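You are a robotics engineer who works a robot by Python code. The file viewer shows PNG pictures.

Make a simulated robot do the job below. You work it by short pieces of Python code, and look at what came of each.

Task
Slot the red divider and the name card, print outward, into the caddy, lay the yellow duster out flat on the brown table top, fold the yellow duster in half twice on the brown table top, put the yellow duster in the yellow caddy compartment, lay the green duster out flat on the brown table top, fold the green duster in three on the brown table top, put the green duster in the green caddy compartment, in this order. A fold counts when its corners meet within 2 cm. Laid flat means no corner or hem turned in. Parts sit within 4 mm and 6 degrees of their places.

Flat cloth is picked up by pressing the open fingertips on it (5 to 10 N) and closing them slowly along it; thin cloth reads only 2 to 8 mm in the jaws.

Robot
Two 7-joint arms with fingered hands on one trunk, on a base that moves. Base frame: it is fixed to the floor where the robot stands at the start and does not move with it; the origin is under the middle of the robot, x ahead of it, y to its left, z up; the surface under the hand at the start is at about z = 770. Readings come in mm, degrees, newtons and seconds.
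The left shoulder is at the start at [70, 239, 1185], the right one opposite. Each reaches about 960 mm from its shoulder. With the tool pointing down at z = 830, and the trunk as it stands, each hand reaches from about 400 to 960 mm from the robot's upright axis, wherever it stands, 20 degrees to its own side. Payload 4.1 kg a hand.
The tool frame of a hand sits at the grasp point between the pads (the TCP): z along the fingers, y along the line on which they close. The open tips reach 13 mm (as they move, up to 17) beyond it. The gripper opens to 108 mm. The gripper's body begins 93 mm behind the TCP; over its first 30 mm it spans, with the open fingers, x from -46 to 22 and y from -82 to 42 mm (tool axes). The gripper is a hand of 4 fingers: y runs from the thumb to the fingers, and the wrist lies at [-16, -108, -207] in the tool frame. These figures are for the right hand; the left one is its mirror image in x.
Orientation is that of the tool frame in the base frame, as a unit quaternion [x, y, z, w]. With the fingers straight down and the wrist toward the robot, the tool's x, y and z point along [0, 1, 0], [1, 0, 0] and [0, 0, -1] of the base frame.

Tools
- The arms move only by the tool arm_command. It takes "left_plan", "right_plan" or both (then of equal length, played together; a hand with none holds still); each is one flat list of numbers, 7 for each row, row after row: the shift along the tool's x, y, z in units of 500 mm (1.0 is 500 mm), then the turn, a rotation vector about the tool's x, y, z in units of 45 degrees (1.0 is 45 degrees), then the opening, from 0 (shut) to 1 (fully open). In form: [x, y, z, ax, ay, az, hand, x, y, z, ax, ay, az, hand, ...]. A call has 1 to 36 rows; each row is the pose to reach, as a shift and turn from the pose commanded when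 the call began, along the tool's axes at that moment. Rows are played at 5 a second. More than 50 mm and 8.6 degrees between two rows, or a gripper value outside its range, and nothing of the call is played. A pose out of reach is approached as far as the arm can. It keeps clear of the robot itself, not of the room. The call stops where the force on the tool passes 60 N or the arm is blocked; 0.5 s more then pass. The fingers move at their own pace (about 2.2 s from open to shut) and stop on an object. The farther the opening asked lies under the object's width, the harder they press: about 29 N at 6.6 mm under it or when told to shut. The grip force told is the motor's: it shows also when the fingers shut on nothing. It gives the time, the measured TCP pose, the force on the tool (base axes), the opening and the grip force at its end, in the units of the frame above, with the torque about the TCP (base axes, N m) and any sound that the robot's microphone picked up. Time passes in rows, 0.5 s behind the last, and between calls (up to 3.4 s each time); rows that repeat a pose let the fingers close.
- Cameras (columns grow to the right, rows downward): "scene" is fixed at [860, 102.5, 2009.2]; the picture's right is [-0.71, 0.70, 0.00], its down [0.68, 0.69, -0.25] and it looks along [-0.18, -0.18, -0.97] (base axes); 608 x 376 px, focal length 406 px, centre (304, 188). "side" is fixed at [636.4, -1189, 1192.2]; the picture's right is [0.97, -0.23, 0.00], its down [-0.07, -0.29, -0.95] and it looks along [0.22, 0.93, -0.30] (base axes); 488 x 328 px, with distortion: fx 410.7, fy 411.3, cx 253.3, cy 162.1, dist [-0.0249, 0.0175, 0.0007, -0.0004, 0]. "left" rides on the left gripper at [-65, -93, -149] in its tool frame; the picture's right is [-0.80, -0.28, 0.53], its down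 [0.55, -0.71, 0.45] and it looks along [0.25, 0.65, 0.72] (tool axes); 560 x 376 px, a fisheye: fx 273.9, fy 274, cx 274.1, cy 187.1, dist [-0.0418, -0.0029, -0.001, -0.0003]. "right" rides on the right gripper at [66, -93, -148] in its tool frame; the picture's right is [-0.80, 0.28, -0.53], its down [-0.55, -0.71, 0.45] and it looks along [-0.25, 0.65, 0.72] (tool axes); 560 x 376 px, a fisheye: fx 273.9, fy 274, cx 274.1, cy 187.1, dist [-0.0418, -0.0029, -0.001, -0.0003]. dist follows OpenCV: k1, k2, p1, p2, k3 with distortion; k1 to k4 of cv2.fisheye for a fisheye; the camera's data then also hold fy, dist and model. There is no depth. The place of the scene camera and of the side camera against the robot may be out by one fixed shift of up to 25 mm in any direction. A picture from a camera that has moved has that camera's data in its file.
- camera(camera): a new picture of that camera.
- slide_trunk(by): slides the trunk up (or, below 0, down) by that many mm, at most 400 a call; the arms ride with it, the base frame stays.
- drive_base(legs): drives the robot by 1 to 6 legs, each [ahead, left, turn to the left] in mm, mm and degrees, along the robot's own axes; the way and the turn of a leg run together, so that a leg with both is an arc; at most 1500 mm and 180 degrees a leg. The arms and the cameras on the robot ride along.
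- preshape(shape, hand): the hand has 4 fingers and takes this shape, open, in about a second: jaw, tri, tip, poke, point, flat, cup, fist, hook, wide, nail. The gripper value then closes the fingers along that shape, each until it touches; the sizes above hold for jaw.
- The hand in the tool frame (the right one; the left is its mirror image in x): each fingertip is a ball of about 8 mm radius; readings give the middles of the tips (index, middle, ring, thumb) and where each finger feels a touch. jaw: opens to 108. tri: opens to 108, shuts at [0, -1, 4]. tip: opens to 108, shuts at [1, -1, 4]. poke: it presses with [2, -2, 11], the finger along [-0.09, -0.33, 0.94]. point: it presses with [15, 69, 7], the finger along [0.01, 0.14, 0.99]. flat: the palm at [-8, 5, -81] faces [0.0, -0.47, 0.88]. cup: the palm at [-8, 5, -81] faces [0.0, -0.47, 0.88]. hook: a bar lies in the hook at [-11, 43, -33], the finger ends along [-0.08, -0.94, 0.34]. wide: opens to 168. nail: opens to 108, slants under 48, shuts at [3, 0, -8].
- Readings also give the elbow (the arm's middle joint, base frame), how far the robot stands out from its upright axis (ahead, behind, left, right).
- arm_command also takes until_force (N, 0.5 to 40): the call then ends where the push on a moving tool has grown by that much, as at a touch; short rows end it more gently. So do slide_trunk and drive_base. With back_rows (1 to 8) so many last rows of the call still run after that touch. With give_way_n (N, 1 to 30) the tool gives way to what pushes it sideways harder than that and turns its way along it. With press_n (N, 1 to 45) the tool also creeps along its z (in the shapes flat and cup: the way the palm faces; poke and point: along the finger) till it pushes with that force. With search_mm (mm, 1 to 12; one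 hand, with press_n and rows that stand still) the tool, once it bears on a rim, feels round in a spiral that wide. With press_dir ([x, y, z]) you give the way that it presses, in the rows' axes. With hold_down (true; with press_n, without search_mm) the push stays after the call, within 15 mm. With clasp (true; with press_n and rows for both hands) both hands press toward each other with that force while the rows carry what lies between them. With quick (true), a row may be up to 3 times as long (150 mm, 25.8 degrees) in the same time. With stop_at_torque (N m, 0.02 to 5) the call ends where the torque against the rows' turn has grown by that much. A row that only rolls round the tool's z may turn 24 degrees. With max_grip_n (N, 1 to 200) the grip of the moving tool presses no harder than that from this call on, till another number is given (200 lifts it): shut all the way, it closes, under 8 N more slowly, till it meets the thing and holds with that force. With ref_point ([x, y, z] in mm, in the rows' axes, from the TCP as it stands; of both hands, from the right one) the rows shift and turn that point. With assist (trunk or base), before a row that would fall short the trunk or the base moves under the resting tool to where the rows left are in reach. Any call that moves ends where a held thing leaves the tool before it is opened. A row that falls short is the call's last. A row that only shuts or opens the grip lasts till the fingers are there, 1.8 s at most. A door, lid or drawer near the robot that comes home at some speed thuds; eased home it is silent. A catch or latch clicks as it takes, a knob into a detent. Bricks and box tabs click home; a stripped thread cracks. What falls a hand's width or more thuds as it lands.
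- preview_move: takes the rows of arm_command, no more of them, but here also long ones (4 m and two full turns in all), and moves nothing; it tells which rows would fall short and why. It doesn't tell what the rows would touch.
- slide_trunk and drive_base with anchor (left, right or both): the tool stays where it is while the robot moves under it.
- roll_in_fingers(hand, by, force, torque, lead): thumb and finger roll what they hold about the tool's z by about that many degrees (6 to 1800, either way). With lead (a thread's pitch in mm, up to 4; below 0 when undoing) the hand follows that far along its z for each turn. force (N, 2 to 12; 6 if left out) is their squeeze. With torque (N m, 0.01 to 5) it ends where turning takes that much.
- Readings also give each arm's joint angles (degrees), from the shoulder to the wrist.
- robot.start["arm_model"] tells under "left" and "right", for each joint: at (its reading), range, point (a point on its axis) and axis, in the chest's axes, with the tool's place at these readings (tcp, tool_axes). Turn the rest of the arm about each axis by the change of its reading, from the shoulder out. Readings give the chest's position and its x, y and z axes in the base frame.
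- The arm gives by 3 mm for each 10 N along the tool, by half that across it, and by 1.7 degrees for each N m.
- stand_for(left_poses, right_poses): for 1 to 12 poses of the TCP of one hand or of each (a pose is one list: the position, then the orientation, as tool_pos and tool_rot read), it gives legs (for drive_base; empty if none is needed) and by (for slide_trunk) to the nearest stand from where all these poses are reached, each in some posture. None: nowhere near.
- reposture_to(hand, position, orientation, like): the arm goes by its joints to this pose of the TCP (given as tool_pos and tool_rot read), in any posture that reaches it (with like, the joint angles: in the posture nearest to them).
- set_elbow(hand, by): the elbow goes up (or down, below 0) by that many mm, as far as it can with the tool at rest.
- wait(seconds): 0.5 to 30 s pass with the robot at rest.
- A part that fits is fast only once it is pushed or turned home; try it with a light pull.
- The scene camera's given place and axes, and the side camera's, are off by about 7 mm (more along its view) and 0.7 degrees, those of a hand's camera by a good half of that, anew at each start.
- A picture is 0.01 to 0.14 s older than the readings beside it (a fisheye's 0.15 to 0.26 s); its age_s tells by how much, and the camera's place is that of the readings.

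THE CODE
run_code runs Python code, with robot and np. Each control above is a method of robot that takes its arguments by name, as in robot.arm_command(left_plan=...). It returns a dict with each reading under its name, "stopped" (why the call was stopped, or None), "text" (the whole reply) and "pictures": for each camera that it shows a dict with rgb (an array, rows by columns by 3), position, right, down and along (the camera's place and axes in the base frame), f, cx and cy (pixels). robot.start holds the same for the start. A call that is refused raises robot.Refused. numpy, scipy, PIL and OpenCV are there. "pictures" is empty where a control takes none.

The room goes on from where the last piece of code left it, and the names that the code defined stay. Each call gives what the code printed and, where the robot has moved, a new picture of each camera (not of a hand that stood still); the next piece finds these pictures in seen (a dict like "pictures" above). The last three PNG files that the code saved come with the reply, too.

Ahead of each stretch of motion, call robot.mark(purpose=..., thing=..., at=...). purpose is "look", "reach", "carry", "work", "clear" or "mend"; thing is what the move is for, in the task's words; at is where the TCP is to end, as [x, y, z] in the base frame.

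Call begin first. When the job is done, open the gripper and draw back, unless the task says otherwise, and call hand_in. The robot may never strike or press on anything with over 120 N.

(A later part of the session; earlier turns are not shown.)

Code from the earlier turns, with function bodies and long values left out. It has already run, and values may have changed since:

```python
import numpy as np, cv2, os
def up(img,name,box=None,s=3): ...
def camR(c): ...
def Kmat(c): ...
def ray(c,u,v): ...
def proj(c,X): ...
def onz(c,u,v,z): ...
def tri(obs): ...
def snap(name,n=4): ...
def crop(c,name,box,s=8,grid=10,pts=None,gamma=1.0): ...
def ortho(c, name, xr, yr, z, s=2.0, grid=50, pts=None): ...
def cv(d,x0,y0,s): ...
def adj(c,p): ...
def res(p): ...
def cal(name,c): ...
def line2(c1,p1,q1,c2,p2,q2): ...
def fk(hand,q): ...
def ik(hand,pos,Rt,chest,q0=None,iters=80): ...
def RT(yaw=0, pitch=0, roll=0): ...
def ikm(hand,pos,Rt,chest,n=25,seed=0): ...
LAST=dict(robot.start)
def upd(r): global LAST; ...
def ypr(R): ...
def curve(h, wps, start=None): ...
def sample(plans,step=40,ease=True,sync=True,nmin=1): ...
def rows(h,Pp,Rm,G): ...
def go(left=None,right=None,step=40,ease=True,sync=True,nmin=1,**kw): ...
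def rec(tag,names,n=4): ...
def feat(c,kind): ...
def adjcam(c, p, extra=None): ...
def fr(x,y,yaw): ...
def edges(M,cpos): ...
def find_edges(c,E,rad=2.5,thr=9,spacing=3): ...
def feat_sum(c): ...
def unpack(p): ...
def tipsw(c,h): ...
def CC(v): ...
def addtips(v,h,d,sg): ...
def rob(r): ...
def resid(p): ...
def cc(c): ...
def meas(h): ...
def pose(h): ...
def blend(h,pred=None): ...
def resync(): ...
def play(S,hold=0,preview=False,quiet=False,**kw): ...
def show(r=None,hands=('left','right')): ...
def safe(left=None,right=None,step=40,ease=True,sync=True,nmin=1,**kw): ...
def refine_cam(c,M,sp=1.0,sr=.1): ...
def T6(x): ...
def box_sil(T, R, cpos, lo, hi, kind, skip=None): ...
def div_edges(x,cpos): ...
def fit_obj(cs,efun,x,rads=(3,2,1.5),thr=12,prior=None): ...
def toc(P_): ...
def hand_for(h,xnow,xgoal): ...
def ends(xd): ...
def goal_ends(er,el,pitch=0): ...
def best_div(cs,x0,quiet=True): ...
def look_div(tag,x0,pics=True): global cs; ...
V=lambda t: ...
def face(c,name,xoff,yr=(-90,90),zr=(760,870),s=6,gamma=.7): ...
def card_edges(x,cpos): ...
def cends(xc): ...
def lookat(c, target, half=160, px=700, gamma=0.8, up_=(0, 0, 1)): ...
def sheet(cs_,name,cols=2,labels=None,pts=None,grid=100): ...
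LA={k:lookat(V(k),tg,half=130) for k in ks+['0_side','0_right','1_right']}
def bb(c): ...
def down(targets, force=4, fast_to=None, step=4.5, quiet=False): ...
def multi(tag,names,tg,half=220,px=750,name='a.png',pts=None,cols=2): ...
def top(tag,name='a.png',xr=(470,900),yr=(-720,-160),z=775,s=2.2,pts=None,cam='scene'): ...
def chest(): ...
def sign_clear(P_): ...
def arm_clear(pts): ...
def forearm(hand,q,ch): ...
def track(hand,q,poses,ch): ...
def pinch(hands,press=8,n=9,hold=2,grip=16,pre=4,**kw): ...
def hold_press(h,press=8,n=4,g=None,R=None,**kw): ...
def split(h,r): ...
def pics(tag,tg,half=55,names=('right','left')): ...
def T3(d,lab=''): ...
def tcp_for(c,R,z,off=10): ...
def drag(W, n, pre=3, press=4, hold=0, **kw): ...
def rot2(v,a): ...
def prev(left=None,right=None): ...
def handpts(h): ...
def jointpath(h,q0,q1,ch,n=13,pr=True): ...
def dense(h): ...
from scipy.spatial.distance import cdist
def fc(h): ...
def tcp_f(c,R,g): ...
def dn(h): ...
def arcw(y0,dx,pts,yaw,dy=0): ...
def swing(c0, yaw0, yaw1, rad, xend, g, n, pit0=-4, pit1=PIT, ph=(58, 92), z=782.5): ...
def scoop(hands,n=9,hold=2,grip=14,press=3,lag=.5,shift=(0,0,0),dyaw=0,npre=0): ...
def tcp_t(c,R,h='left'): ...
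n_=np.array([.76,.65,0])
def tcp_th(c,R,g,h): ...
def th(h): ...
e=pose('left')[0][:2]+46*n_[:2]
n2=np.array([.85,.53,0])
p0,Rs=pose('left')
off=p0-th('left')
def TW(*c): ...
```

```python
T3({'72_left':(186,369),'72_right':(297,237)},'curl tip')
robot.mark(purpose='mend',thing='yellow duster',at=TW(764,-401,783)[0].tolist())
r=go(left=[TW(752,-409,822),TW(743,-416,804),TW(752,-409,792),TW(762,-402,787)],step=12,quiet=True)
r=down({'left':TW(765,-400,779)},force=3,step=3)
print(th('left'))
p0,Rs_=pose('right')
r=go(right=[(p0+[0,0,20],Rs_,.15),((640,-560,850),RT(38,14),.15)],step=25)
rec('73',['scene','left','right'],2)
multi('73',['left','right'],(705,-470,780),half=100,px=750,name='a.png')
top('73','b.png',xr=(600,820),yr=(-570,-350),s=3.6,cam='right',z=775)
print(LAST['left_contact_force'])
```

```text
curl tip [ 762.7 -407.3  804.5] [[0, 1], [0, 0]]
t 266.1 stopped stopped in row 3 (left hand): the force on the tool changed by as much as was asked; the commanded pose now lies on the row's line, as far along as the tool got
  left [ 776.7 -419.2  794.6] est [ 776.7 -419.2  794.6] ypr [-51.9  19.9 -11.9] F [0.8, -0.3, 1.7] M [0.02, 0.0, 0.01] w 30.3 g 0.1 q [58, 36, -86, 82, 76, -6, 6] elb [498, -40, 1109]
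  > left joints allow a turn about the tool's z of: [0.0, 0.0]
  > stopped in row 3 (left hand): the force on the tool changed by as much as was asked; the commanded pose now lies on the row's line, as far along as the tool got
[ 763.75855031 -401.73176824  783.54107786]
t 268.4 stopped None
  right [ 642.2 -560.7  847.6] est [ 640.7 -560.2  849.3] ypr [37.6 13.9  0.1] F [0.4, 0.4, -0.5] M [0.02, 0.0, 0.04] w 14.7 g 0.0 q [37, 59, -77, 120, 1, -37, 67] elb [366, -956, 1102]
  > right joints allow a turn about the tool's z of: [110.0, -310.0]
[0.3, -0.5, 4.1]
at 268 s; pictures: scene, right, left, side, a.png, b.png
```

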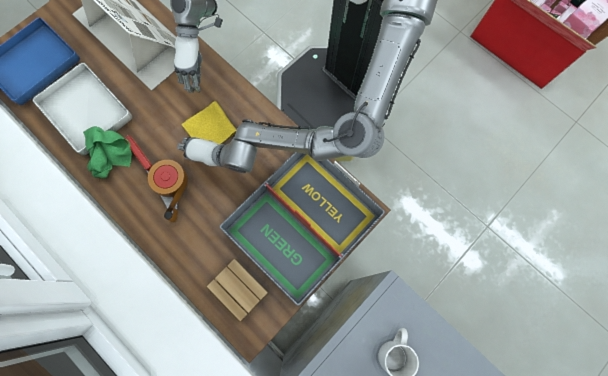

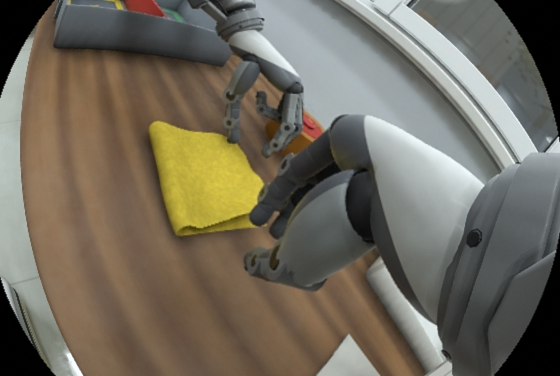

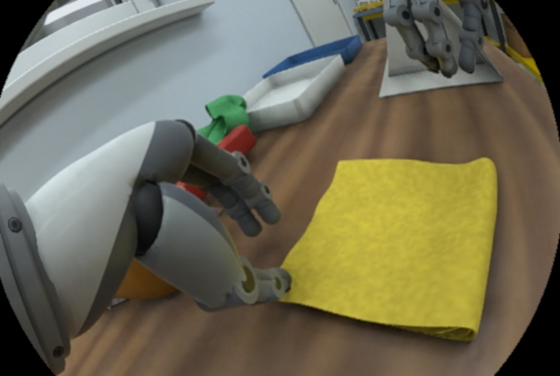

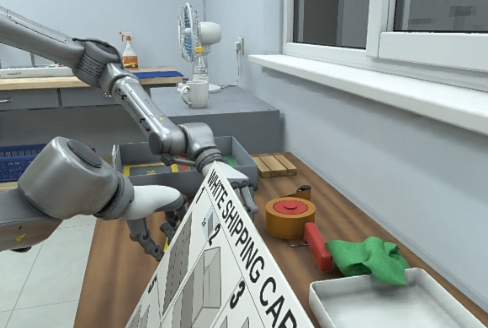

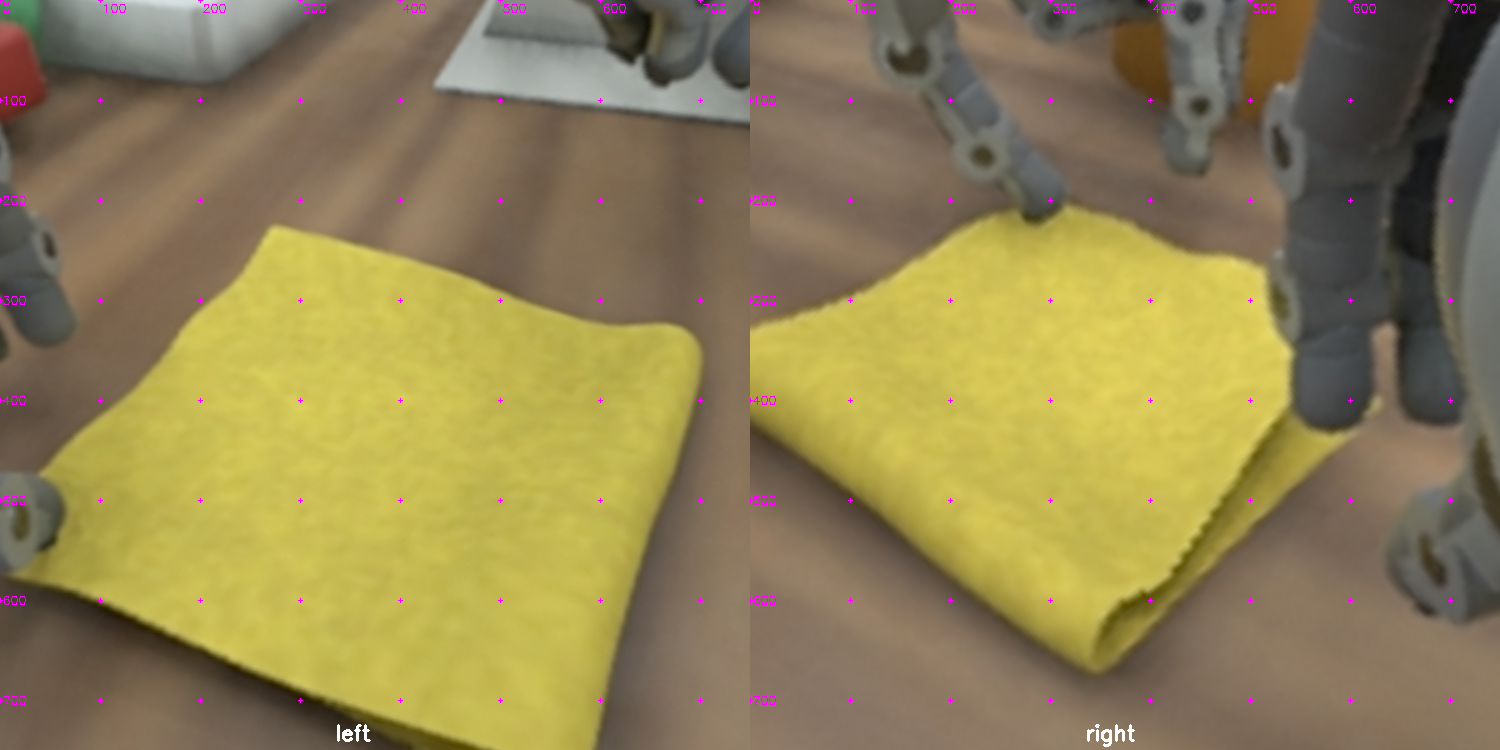

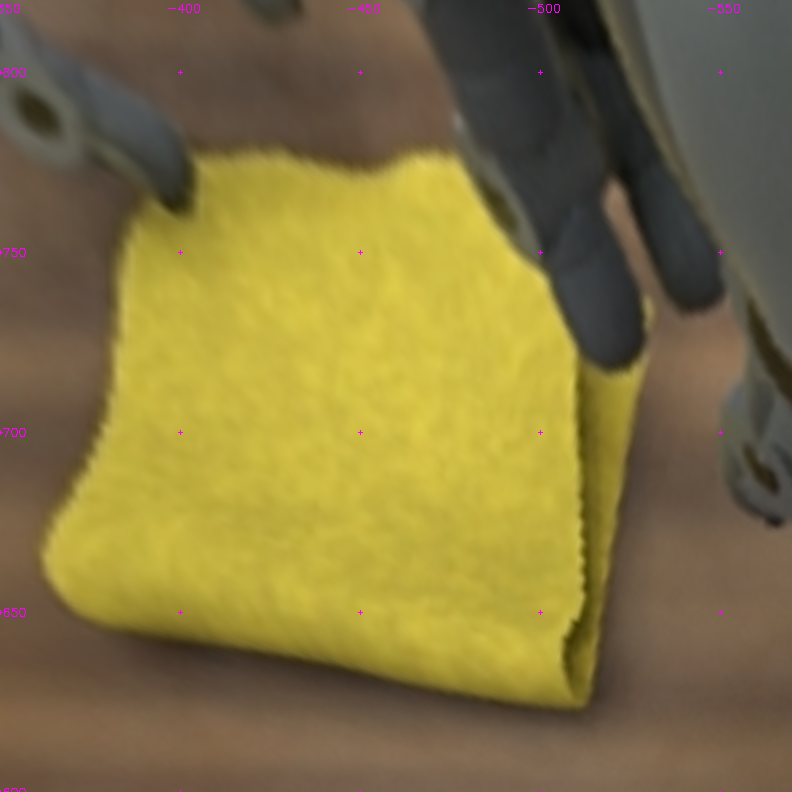

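```python
print('upper right',[onz(LA['73_left'],273,226,z).round(1) for z in(776,782,788,794)])
print('72',[onz(LA['72_left'],425,131,z).round(1) for z in(776,782,788,794)])
print('lower right',[onz(LA['73_right'],631,400,z).round(1) for z in(773,776)])
top('73','a.png',xr=(600,820),yr=(-570,-350),s=3.6,z=775)
top('73','b.png',xr=(600,820),yr=(-570,-350),s=3.6,cam='left',z=775)
LA['q']=lookat(V('73_right'),(720,-520,778),half=50,px=700);LA['q2']=lookat(V('73_left'),(650,-385,780),half=50,px=700); sheet([LA['q'],LA['q2']],'c.png',cols=2)
```

```text
upper right [array([ 765.6, -537. ,  776. ]), array([ 760.8, -528. ,  782. ]), array([ 756.1, -518.9,  788. ]), array([ 751.4, -509.9,  794. ])]
72 [array([ 762.8, -539. ,  776. ]), array([ 759.9, -531.2,  782. ]), array([ 756.9, -523.5,  788. ]), array([ 754. , -515.7,  794. ])]
lower right [array([ 738.9, -530. ,  773. ]), array([ 735.4, -531. ,  776. ])]
at 268 s; pictures: a.png, b.png, c.png
```

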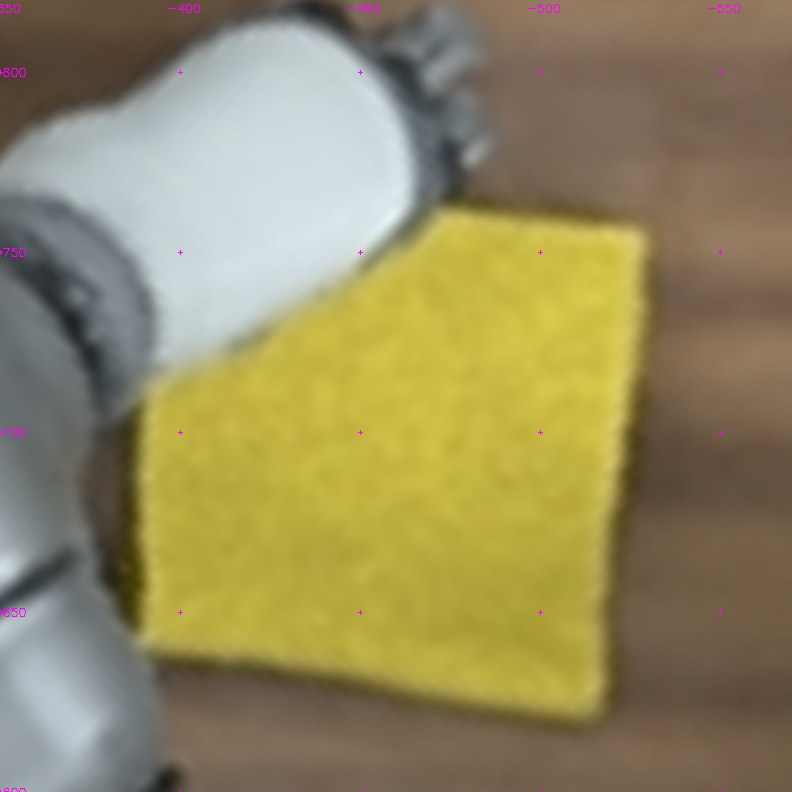

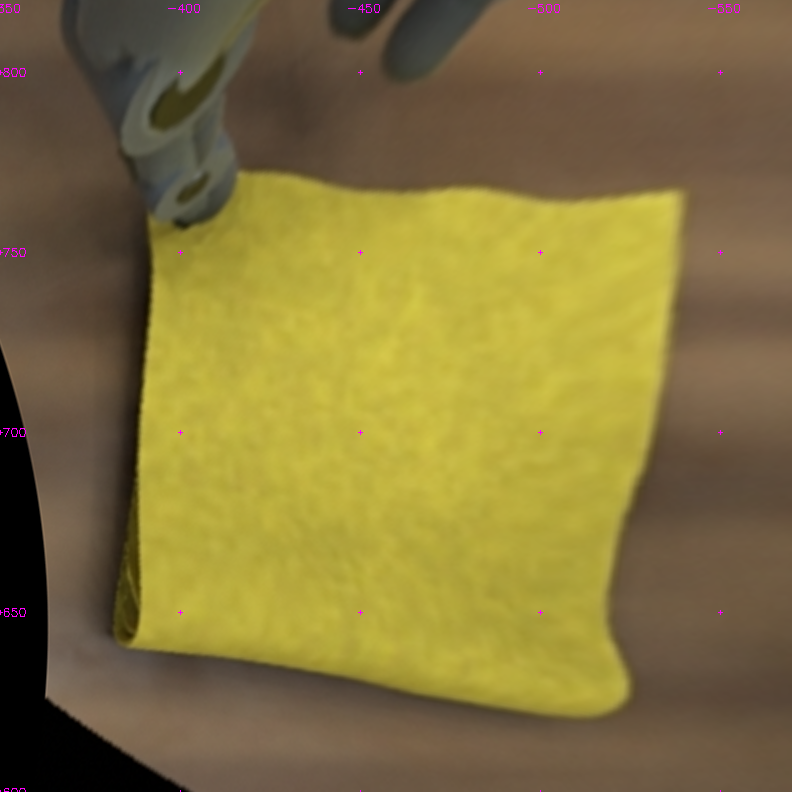

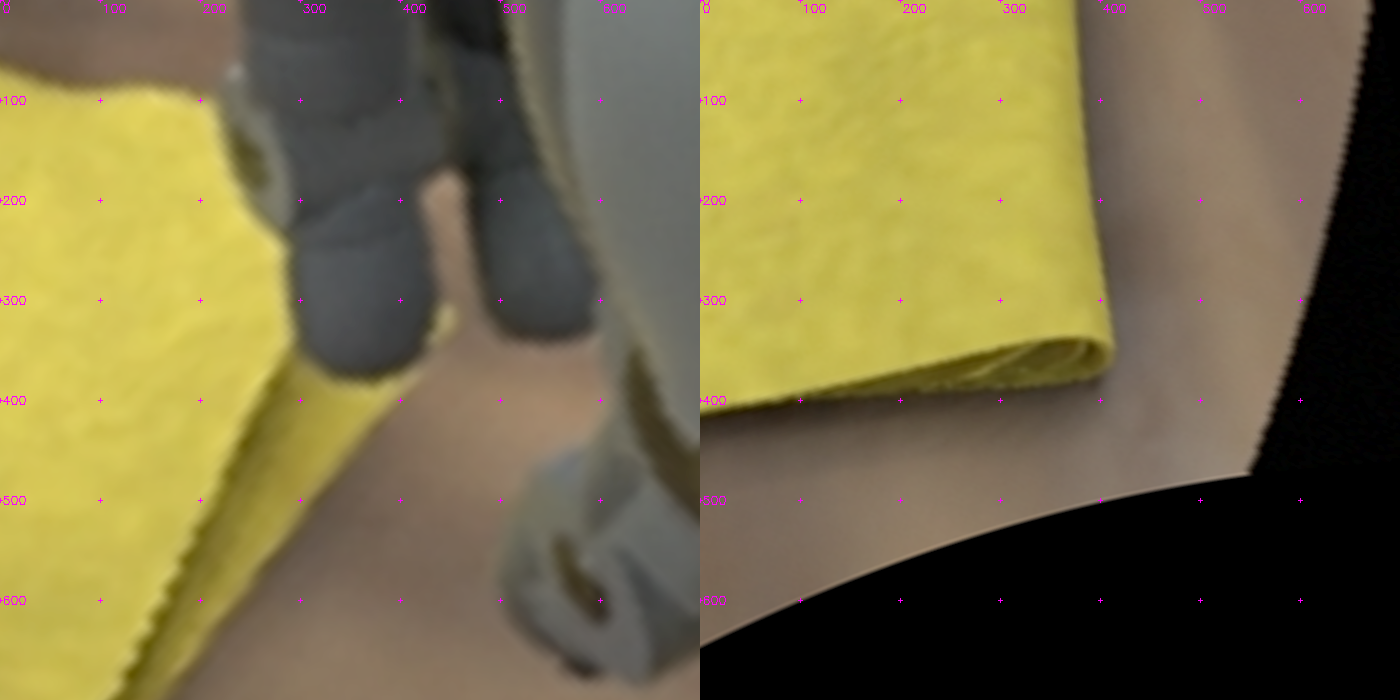

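```python
Rq=RT(-95,-16,-8); print('lean',Rq@np.array([0,0,-100.]))
gq=.3; cq=np.array([728,-527.,780.5])   # far (middle) finger centre
def tcp_mid(c,R,g): return np.array(c,float)-R@np.array([9.3,g*54+8,4.])
Tq=tcp_mid(cq,Rq,gq); print(Tq,'index',Tq+Rq@[-9.3,24,4],'thumb',Tq+Rq@[2,-24,3])
Rp=RT(18,30); cp=np.array([655,-499,784.]); Tp=tcp_th(cp,Rp,.15,'right')
A=dense('right')@Rp.T+Tp; B=dense('left')@Rq.T+Tq; print('gap',cdist(A,B).min())
p0,Rs=pose('left')
wl=[(p0+[2,2,25],Rs,.3),(Tq+[15,25,45],RT(-80,-5,-10),gq),(Tq+[0,-3,22],Rq,gq)]
wr=[((625,-545,850),RT(30,20),.15),(Tp+[-15,-10,45],Rp,.15),(Tp+[0,0,28],Rp,.15)]
robot.mark(purpose='mend',thing='yellow duster',at=Tq.tolist())
safe(left=wl,right=wr,step=25)
rec('74',['scene','left','right'],2)
multi('74',['left','right'],(725,-490,780),half=100,px=750,name='a.png')
top('74','b.png',xr=(600,820),yr=(-570,-350),s=3.6,cam='left',z=778)
```

```text
lean [ 11.48539207 -28.40459313  95.19067632]
[ 721.2813372  -504.514914    792.22222153] index [ 709.60567223 -525.91396395  783.04346841] thumb [ 724.9271693  -480.77646933  795.71423424]
gap 11.569696909255038
preview: 16 rows; every row is in reach
t 272.7 stopped None
  left [ 721.7 -507.   812.7] est [ 721.4 -507.4  813.8] ypr [-95.2 -15.8  -8.3] F [0.8, -0.7, -0.4] M [0.04, 0.01, 0.03] w 31.9 g 0.0 q [77, 12, -88, 61, 104, -57, -36] elb [554, -227, 1171]
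  right [ 665.7 -494.3  821.3] est [ 666.3 -494.2  822.2] ypr [17.7 30.1  0.3] F [0.1, -0.4, 0.3] M [0.03, -0.02, -0.02] w 14.7 g 0.0 q [20, 36, -65, 107, -33, -50, 81] elb [310, -860, 960]
  > left joints allow a turn about the tool's z of: [20.0, -150.0]
  > right joints allow a turn about the tool's z of: [90.0, -130.0]
at 273 s; pictures: scene, right, left, side, a.png, b.png
```

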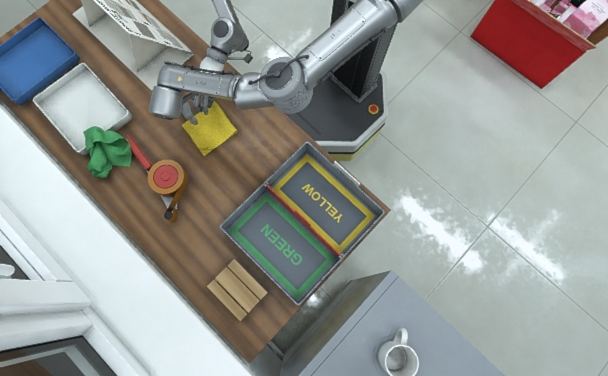

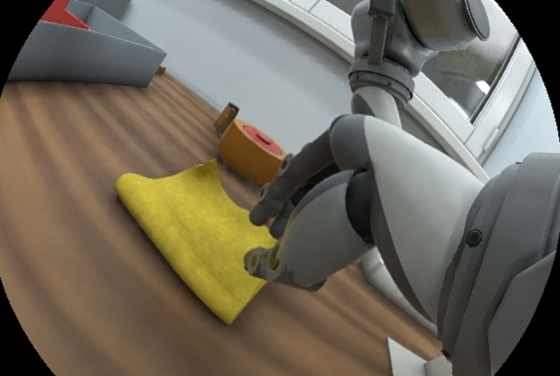

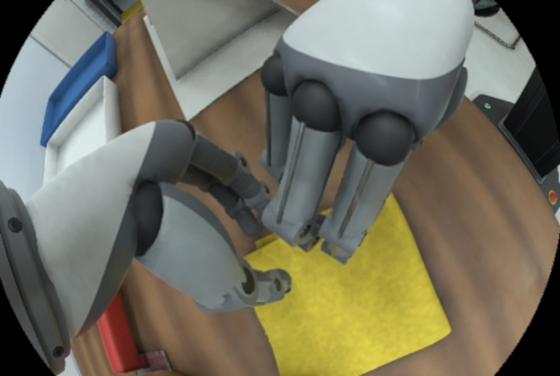

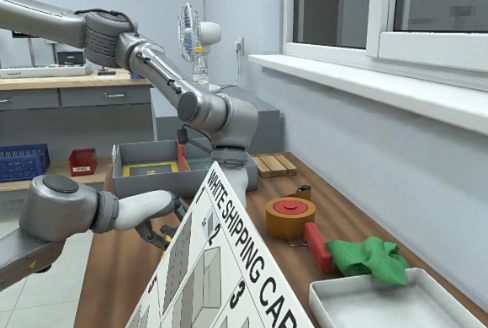

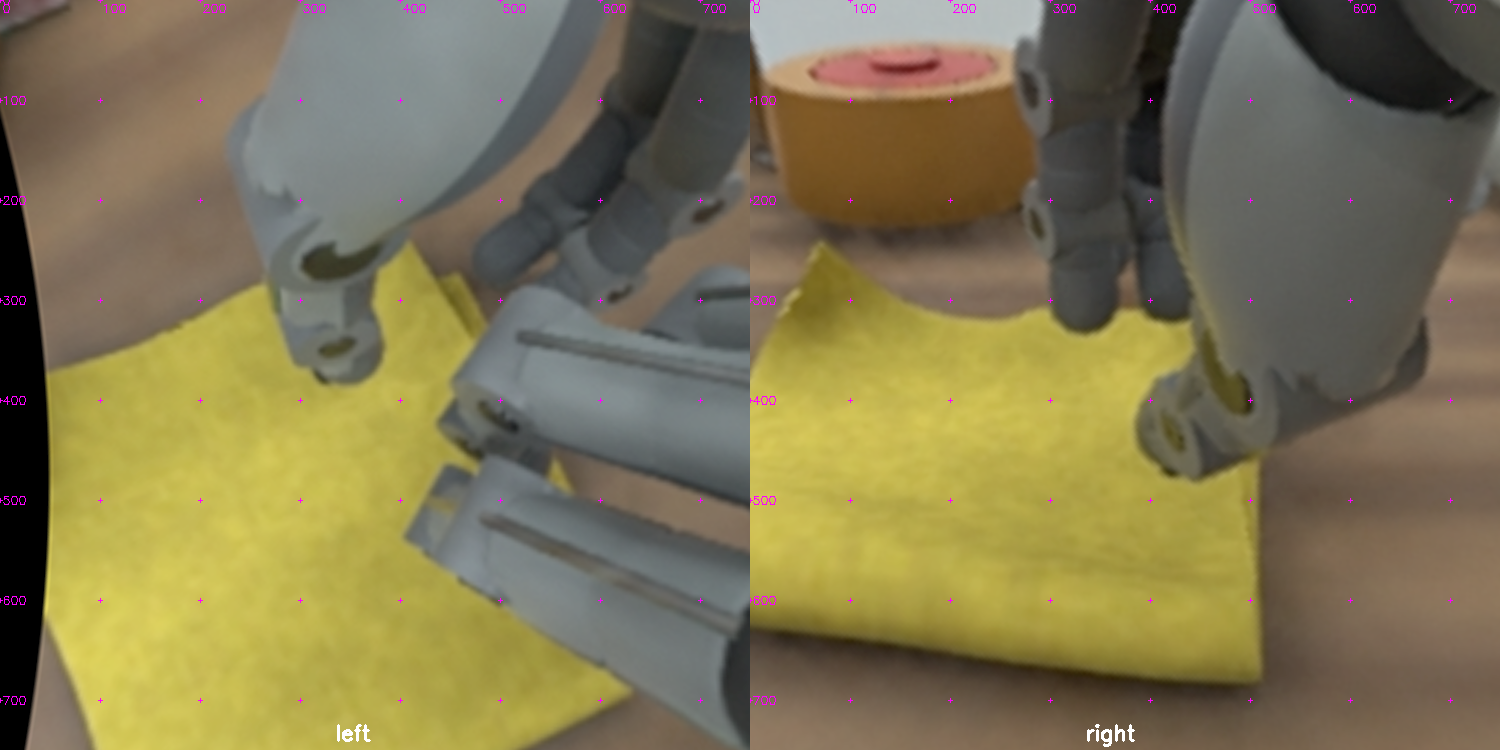

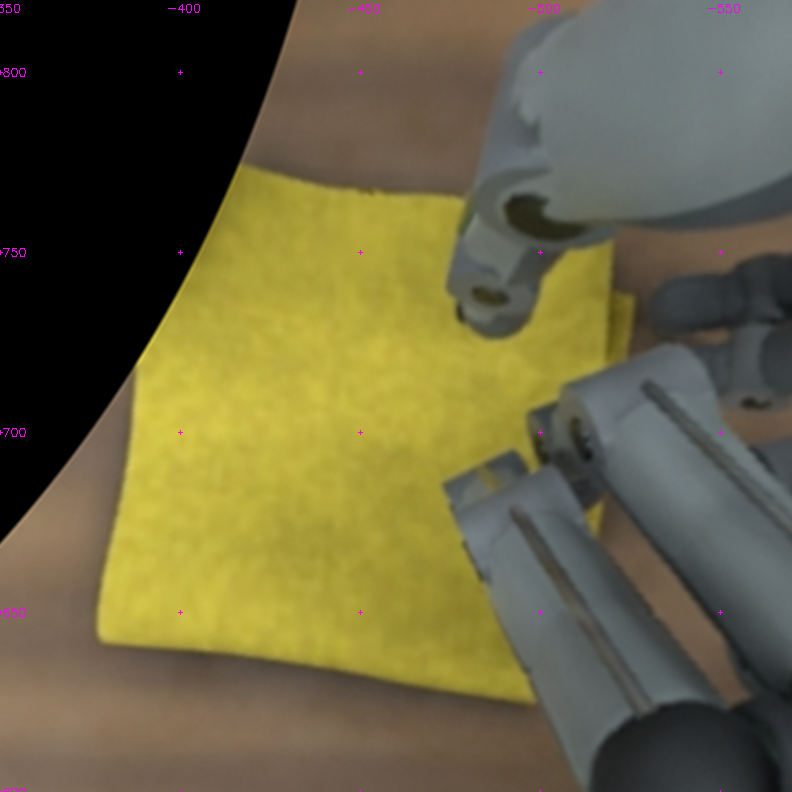

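```python
def tipw(h,i):
    p_,R_=pose(h); return R_@np.array(LAST[h+'_fingertips'][i])+p_
p0,Rs=pose('left'); d=np.array([729,-524,776.])-tipw('left',1); print(d)
robot.mark(purpose='mend',thing='yellow duster',at=(Tp+[-19,-5,0]).tolist())
go(left=[(p0+d*[1,1,0]+[0,0,-10],Rs,gq)],right=[(Tp+[-2,0,12],Rp,.15)],step=10,quiet=True)
r=down({'left':(p0+d,Rs,gq)},force=3,step=3.5)
p1,Rs=pose('left')
r=play({'left':(np.array([p1]*2),np.array([Rs]*2),np.full(2,gq))},press_n=7,press_dir=dn('left'),hold_down=True)
print(tipw('left',1),tipw('left',0))
r=down({'right':(Tp+[-2,0,-5],Rp,.15)},force=1.5,step=3)
print(th('right'))
rec('75',['left','right'],2)
top('75','b.png',xr=(600,820),yr=(-570,-350),s=3.6,cam='left',z=778)
multi('75',['left','right'],(725,-510,780),half=50,px=750,name='a.png')
```

```text
[  1.64781468   4.77848065 -25.41883336]
t 275.3 stopped stopped in row 5 (left hand): the force on the tool changed by as much as was asked; the commanded pose now lies on the row's line, as far along as the tool got
  left [ 722.9 -502.9  791.8] est [ 722.9 -502.9  791.8] ypr [-95.3 -15.8  -8.2] F [-0.6, -0.4, 1.1] M [-0.03, 0.01, -0.02] w 32.2 g 0.0 q [75, 11, -89, 57, 104, -56, -38] elb [547, -236, 1160]
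  > left joints allow a turn about the tool's z of: [10.0, -140.0]
  > stopped in row 5 (left hand): the force on the tool changed by as much as was asked; the commanded pose now lies on the row's line, as far along as the tool got
t 275.9 stopped None
  left [ 722.9 -502.8  791.4] est [ 722.9 -502.8  791.4] ypr [-95.3 -15.8  -8. ] F [-0.14, -0.11, 3.08] M [-0.05, -0.01, -0.01] w 32.5 g 0.1 q [75, 11, -88, 57, 104, -56, -39] elb [547, -236, 1160]
  > left joints allow a turn about the tool's z of: [10.0, -140.0]
[ 729.48673579 -523.92917638  779.86124716] [ 711.60047065 -524.54444974  782.35182106]
t 277.7 stopped stopped in row 6 (right hand): the force on the tool changed by as much as was asked; the commanded pose now lies on the row's line, as far along as the tool got
  right [ 665.  -494.8  794.3] est [ 665.  -494.8  794.3] ypr [17.7 30.1  0.3] F [0.1, 0.5, 0.4] M [-0.01, -0.04, -0.01] w 14.6 g 0.0 q [18, 35, -64, 103, -37, -46, 83] elb [304, -850, 948]
  > right joints allow a turn about the tool's z of: [90.0, -140.0]
  > stopped in row 6 (right hand): the force on the tool changed by as much as was asked; the commanded pose now lies on the row's line, as far along as the tool got
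[ 653.49107859 -499.18744221  783.01128533]
at 278 s; pictures: scene, right, left, side, b.png, a.png
```

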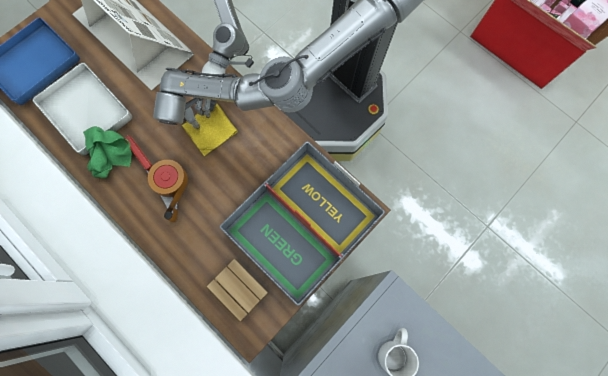

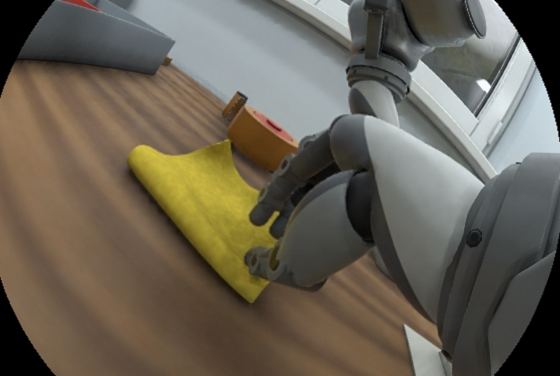

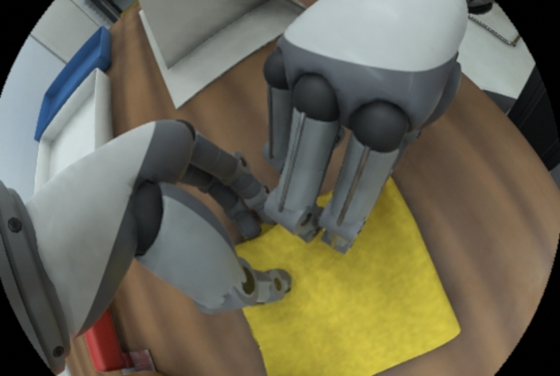

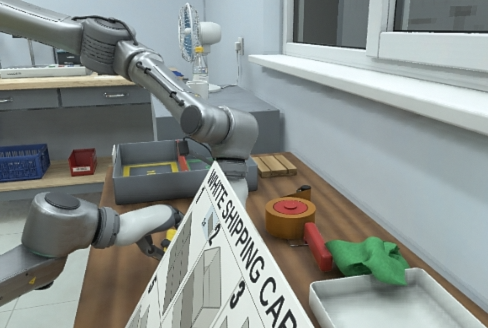

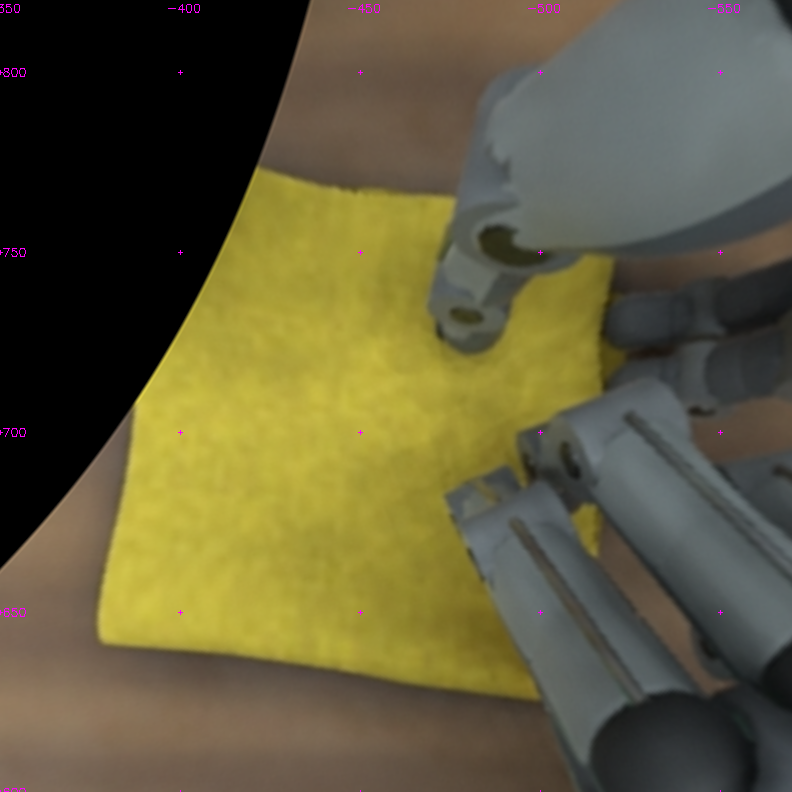

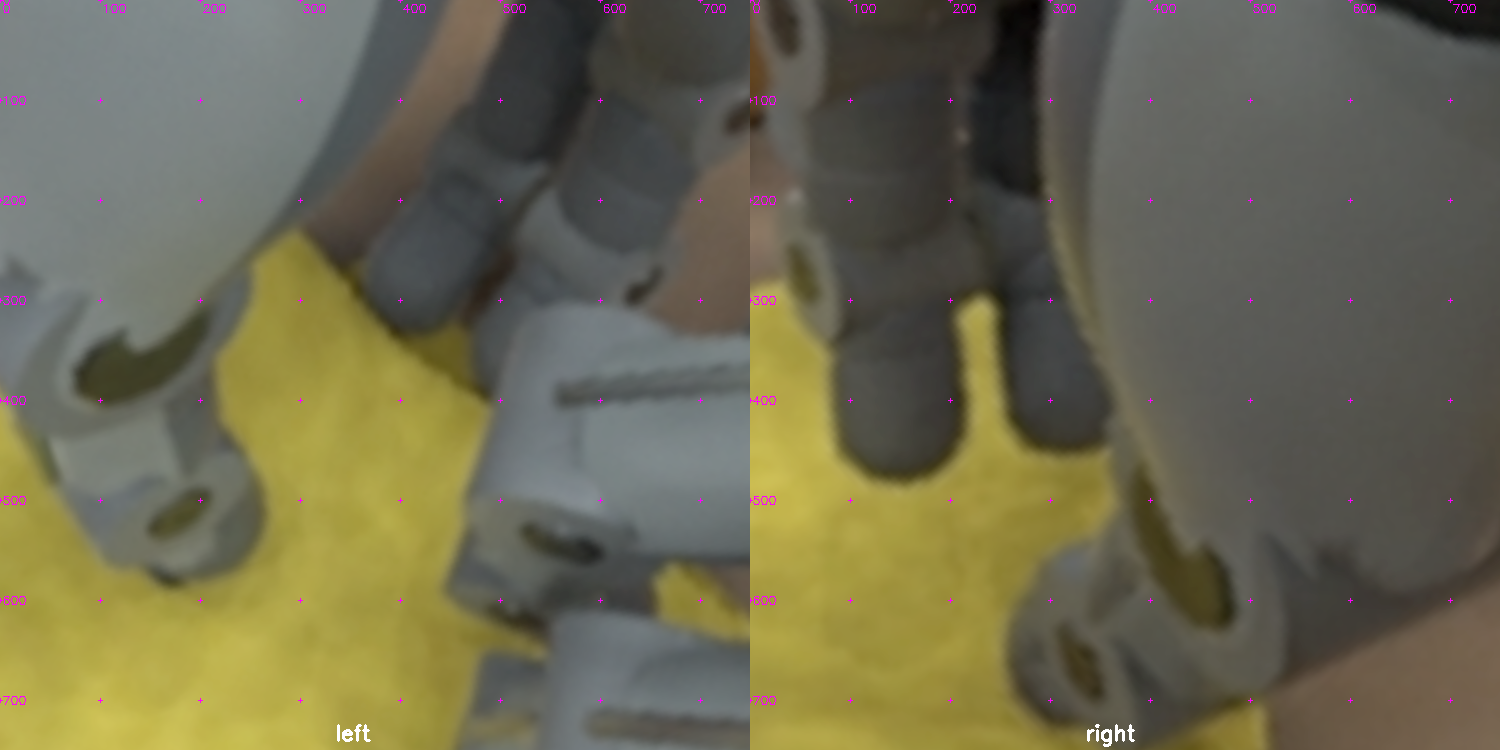

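```python
e=pose('right')[0][:2]+np.array([-21,-3])
r=drag({'right':[(e,0)]},n=6,pre=1,press=1.5,press_dir=dn('right'))
print(th('right'),LAST['left_contact_force'])
rec('76',['left','right'],2)
top('76','b.png',xr=(580,800),yr=(-570,-350),s=3.6,cam='left',z=778)
multi('76',['left','right'],(700,-480,780),half=100,px=750,name='a.png')
```

```text
preview: 7 rows; every row is in reach
t 279.9 stopped None
  right [ 644.7 -498.   793.3] est [ 644.7 -498.   793.3] ypr [17.7 30.1  0.3] F [1.0, -0.3, 1.4] M [-0.05, -0.05, 0.01] w 15.4 g 0.1 q [16, 35, -64, 105, -39, -47, 83] elb [286, -860, 946]
  > right joints allow a turn about the tool's z of: [90.0, -160.0]
[ 633.19107859 -502.38744221  782.01128533] [-0.7, 2.7, 7.5]
at 280 s; pictures: scene, right, side, b.png, a.png
```

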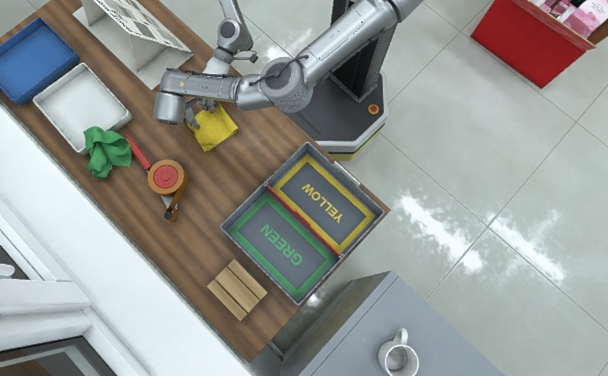

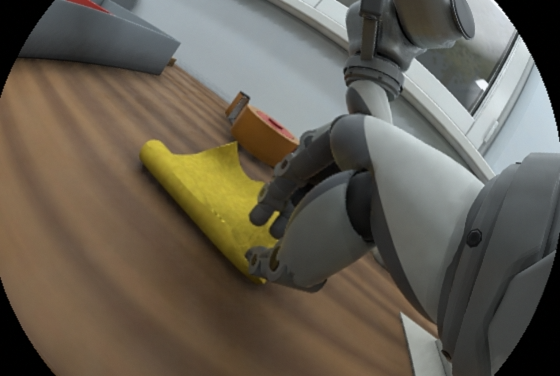

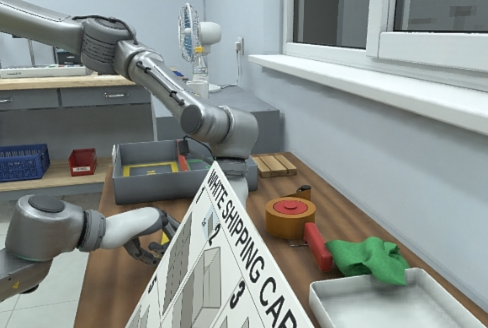

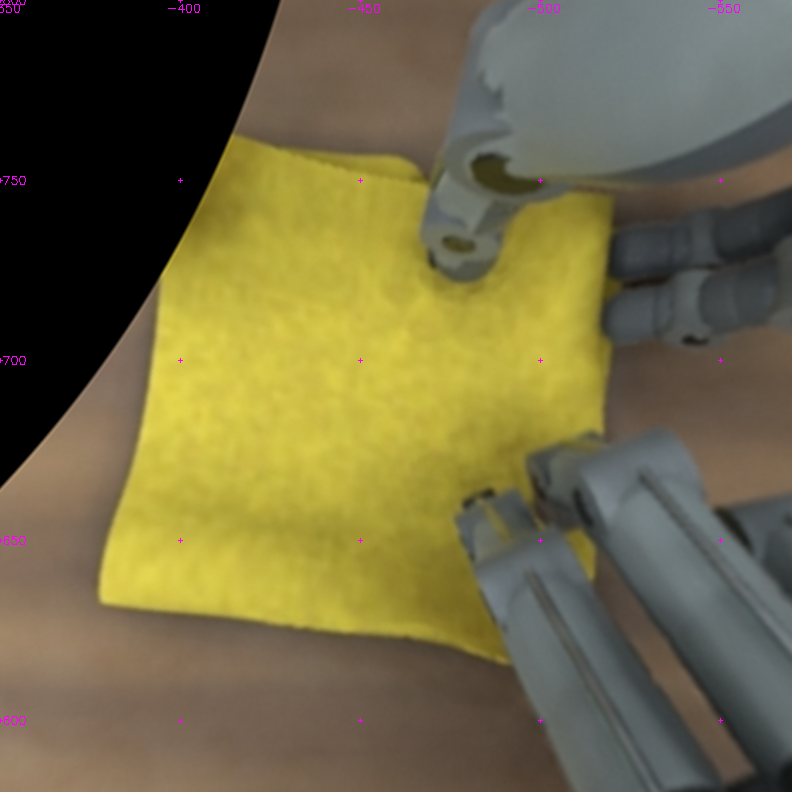

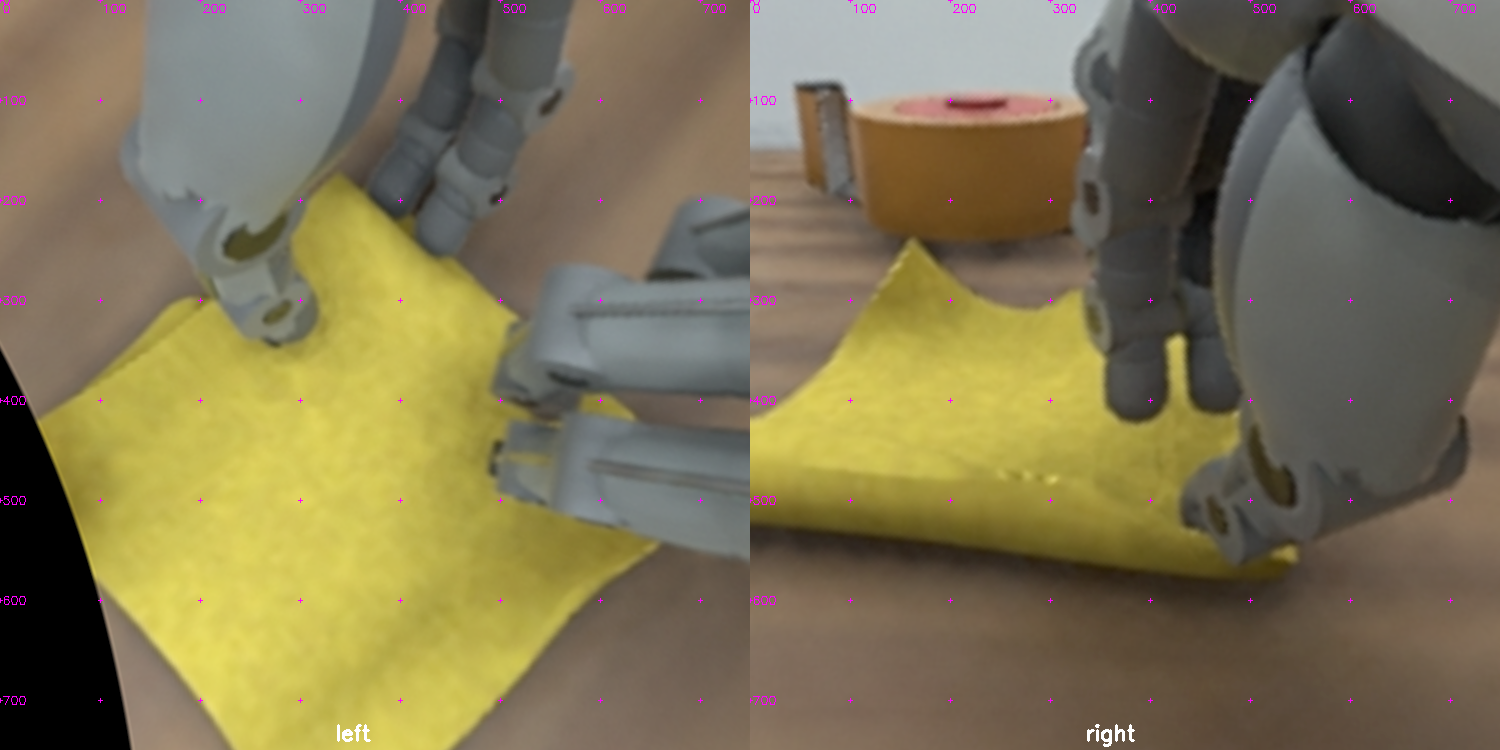

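```python
pl,Rl=pose('left'); pr,Rr=pose('right')
Rw=RT(-50,20,-12)
robot.mark(purpose='mend',thing='yellow duster',at=[790,-400,835])
safe(left=[(pl+[0,-5,12],Rl,gq),(pl+[8,0,45],Rl,gq),((765,-450,848),RT(-70,5,-10),.3),((792,-402,842),Rw,.3)],right=[(pr+[0,0,14],Rr,.15),(pr+[-3,0,40],Rr,.15),((640,-500,845),RT(30,28),.15),((645,-500,845),RT(38,30),.15)],step=28)
rec('77',['scene','left','right'],3)
multi('77',['left','right'],(700,-450,780),half=110,px=750,name='a.png')
top('77','b.png',xr=(580,800),yr=(-570,-350),s=3.6,cam='left',z=778)
```

```text
preview: 14 rows; every row is in reach
t 284.1 stopped None
  left [ 792.1 -400.8  838.8] est [ 792.  -401.6  841. ] ypr [-50.2  19.7 -11.7] F [-0.3, 0.1, 0.4] M [0.04, -0.01, 0.0] w 32.6 g 0.0 q [59, 41, -82, 87, 72, -10, 11] elb [496, -13, 1126]
  right [ 643.6 -498.1  845. ] est [ 644.6 -499.4  845. ] ypr [38.  29.7 -0.1] F [0.0, -0.5, -0.1] M [0.02, 0.0, -0.01] w 15.8 g 0.0 q [24, 48, -66, 112, -25, -30, 74] elb [323, -917, 1013]
  > left joints allow a turn about the tool's z of: [0.0, -190.0]
  > right joints allow a turn about the tool's z of: [120.0, -310.0]
at 284 s; pictures: scene, right, left, side, a.png, b.png
```

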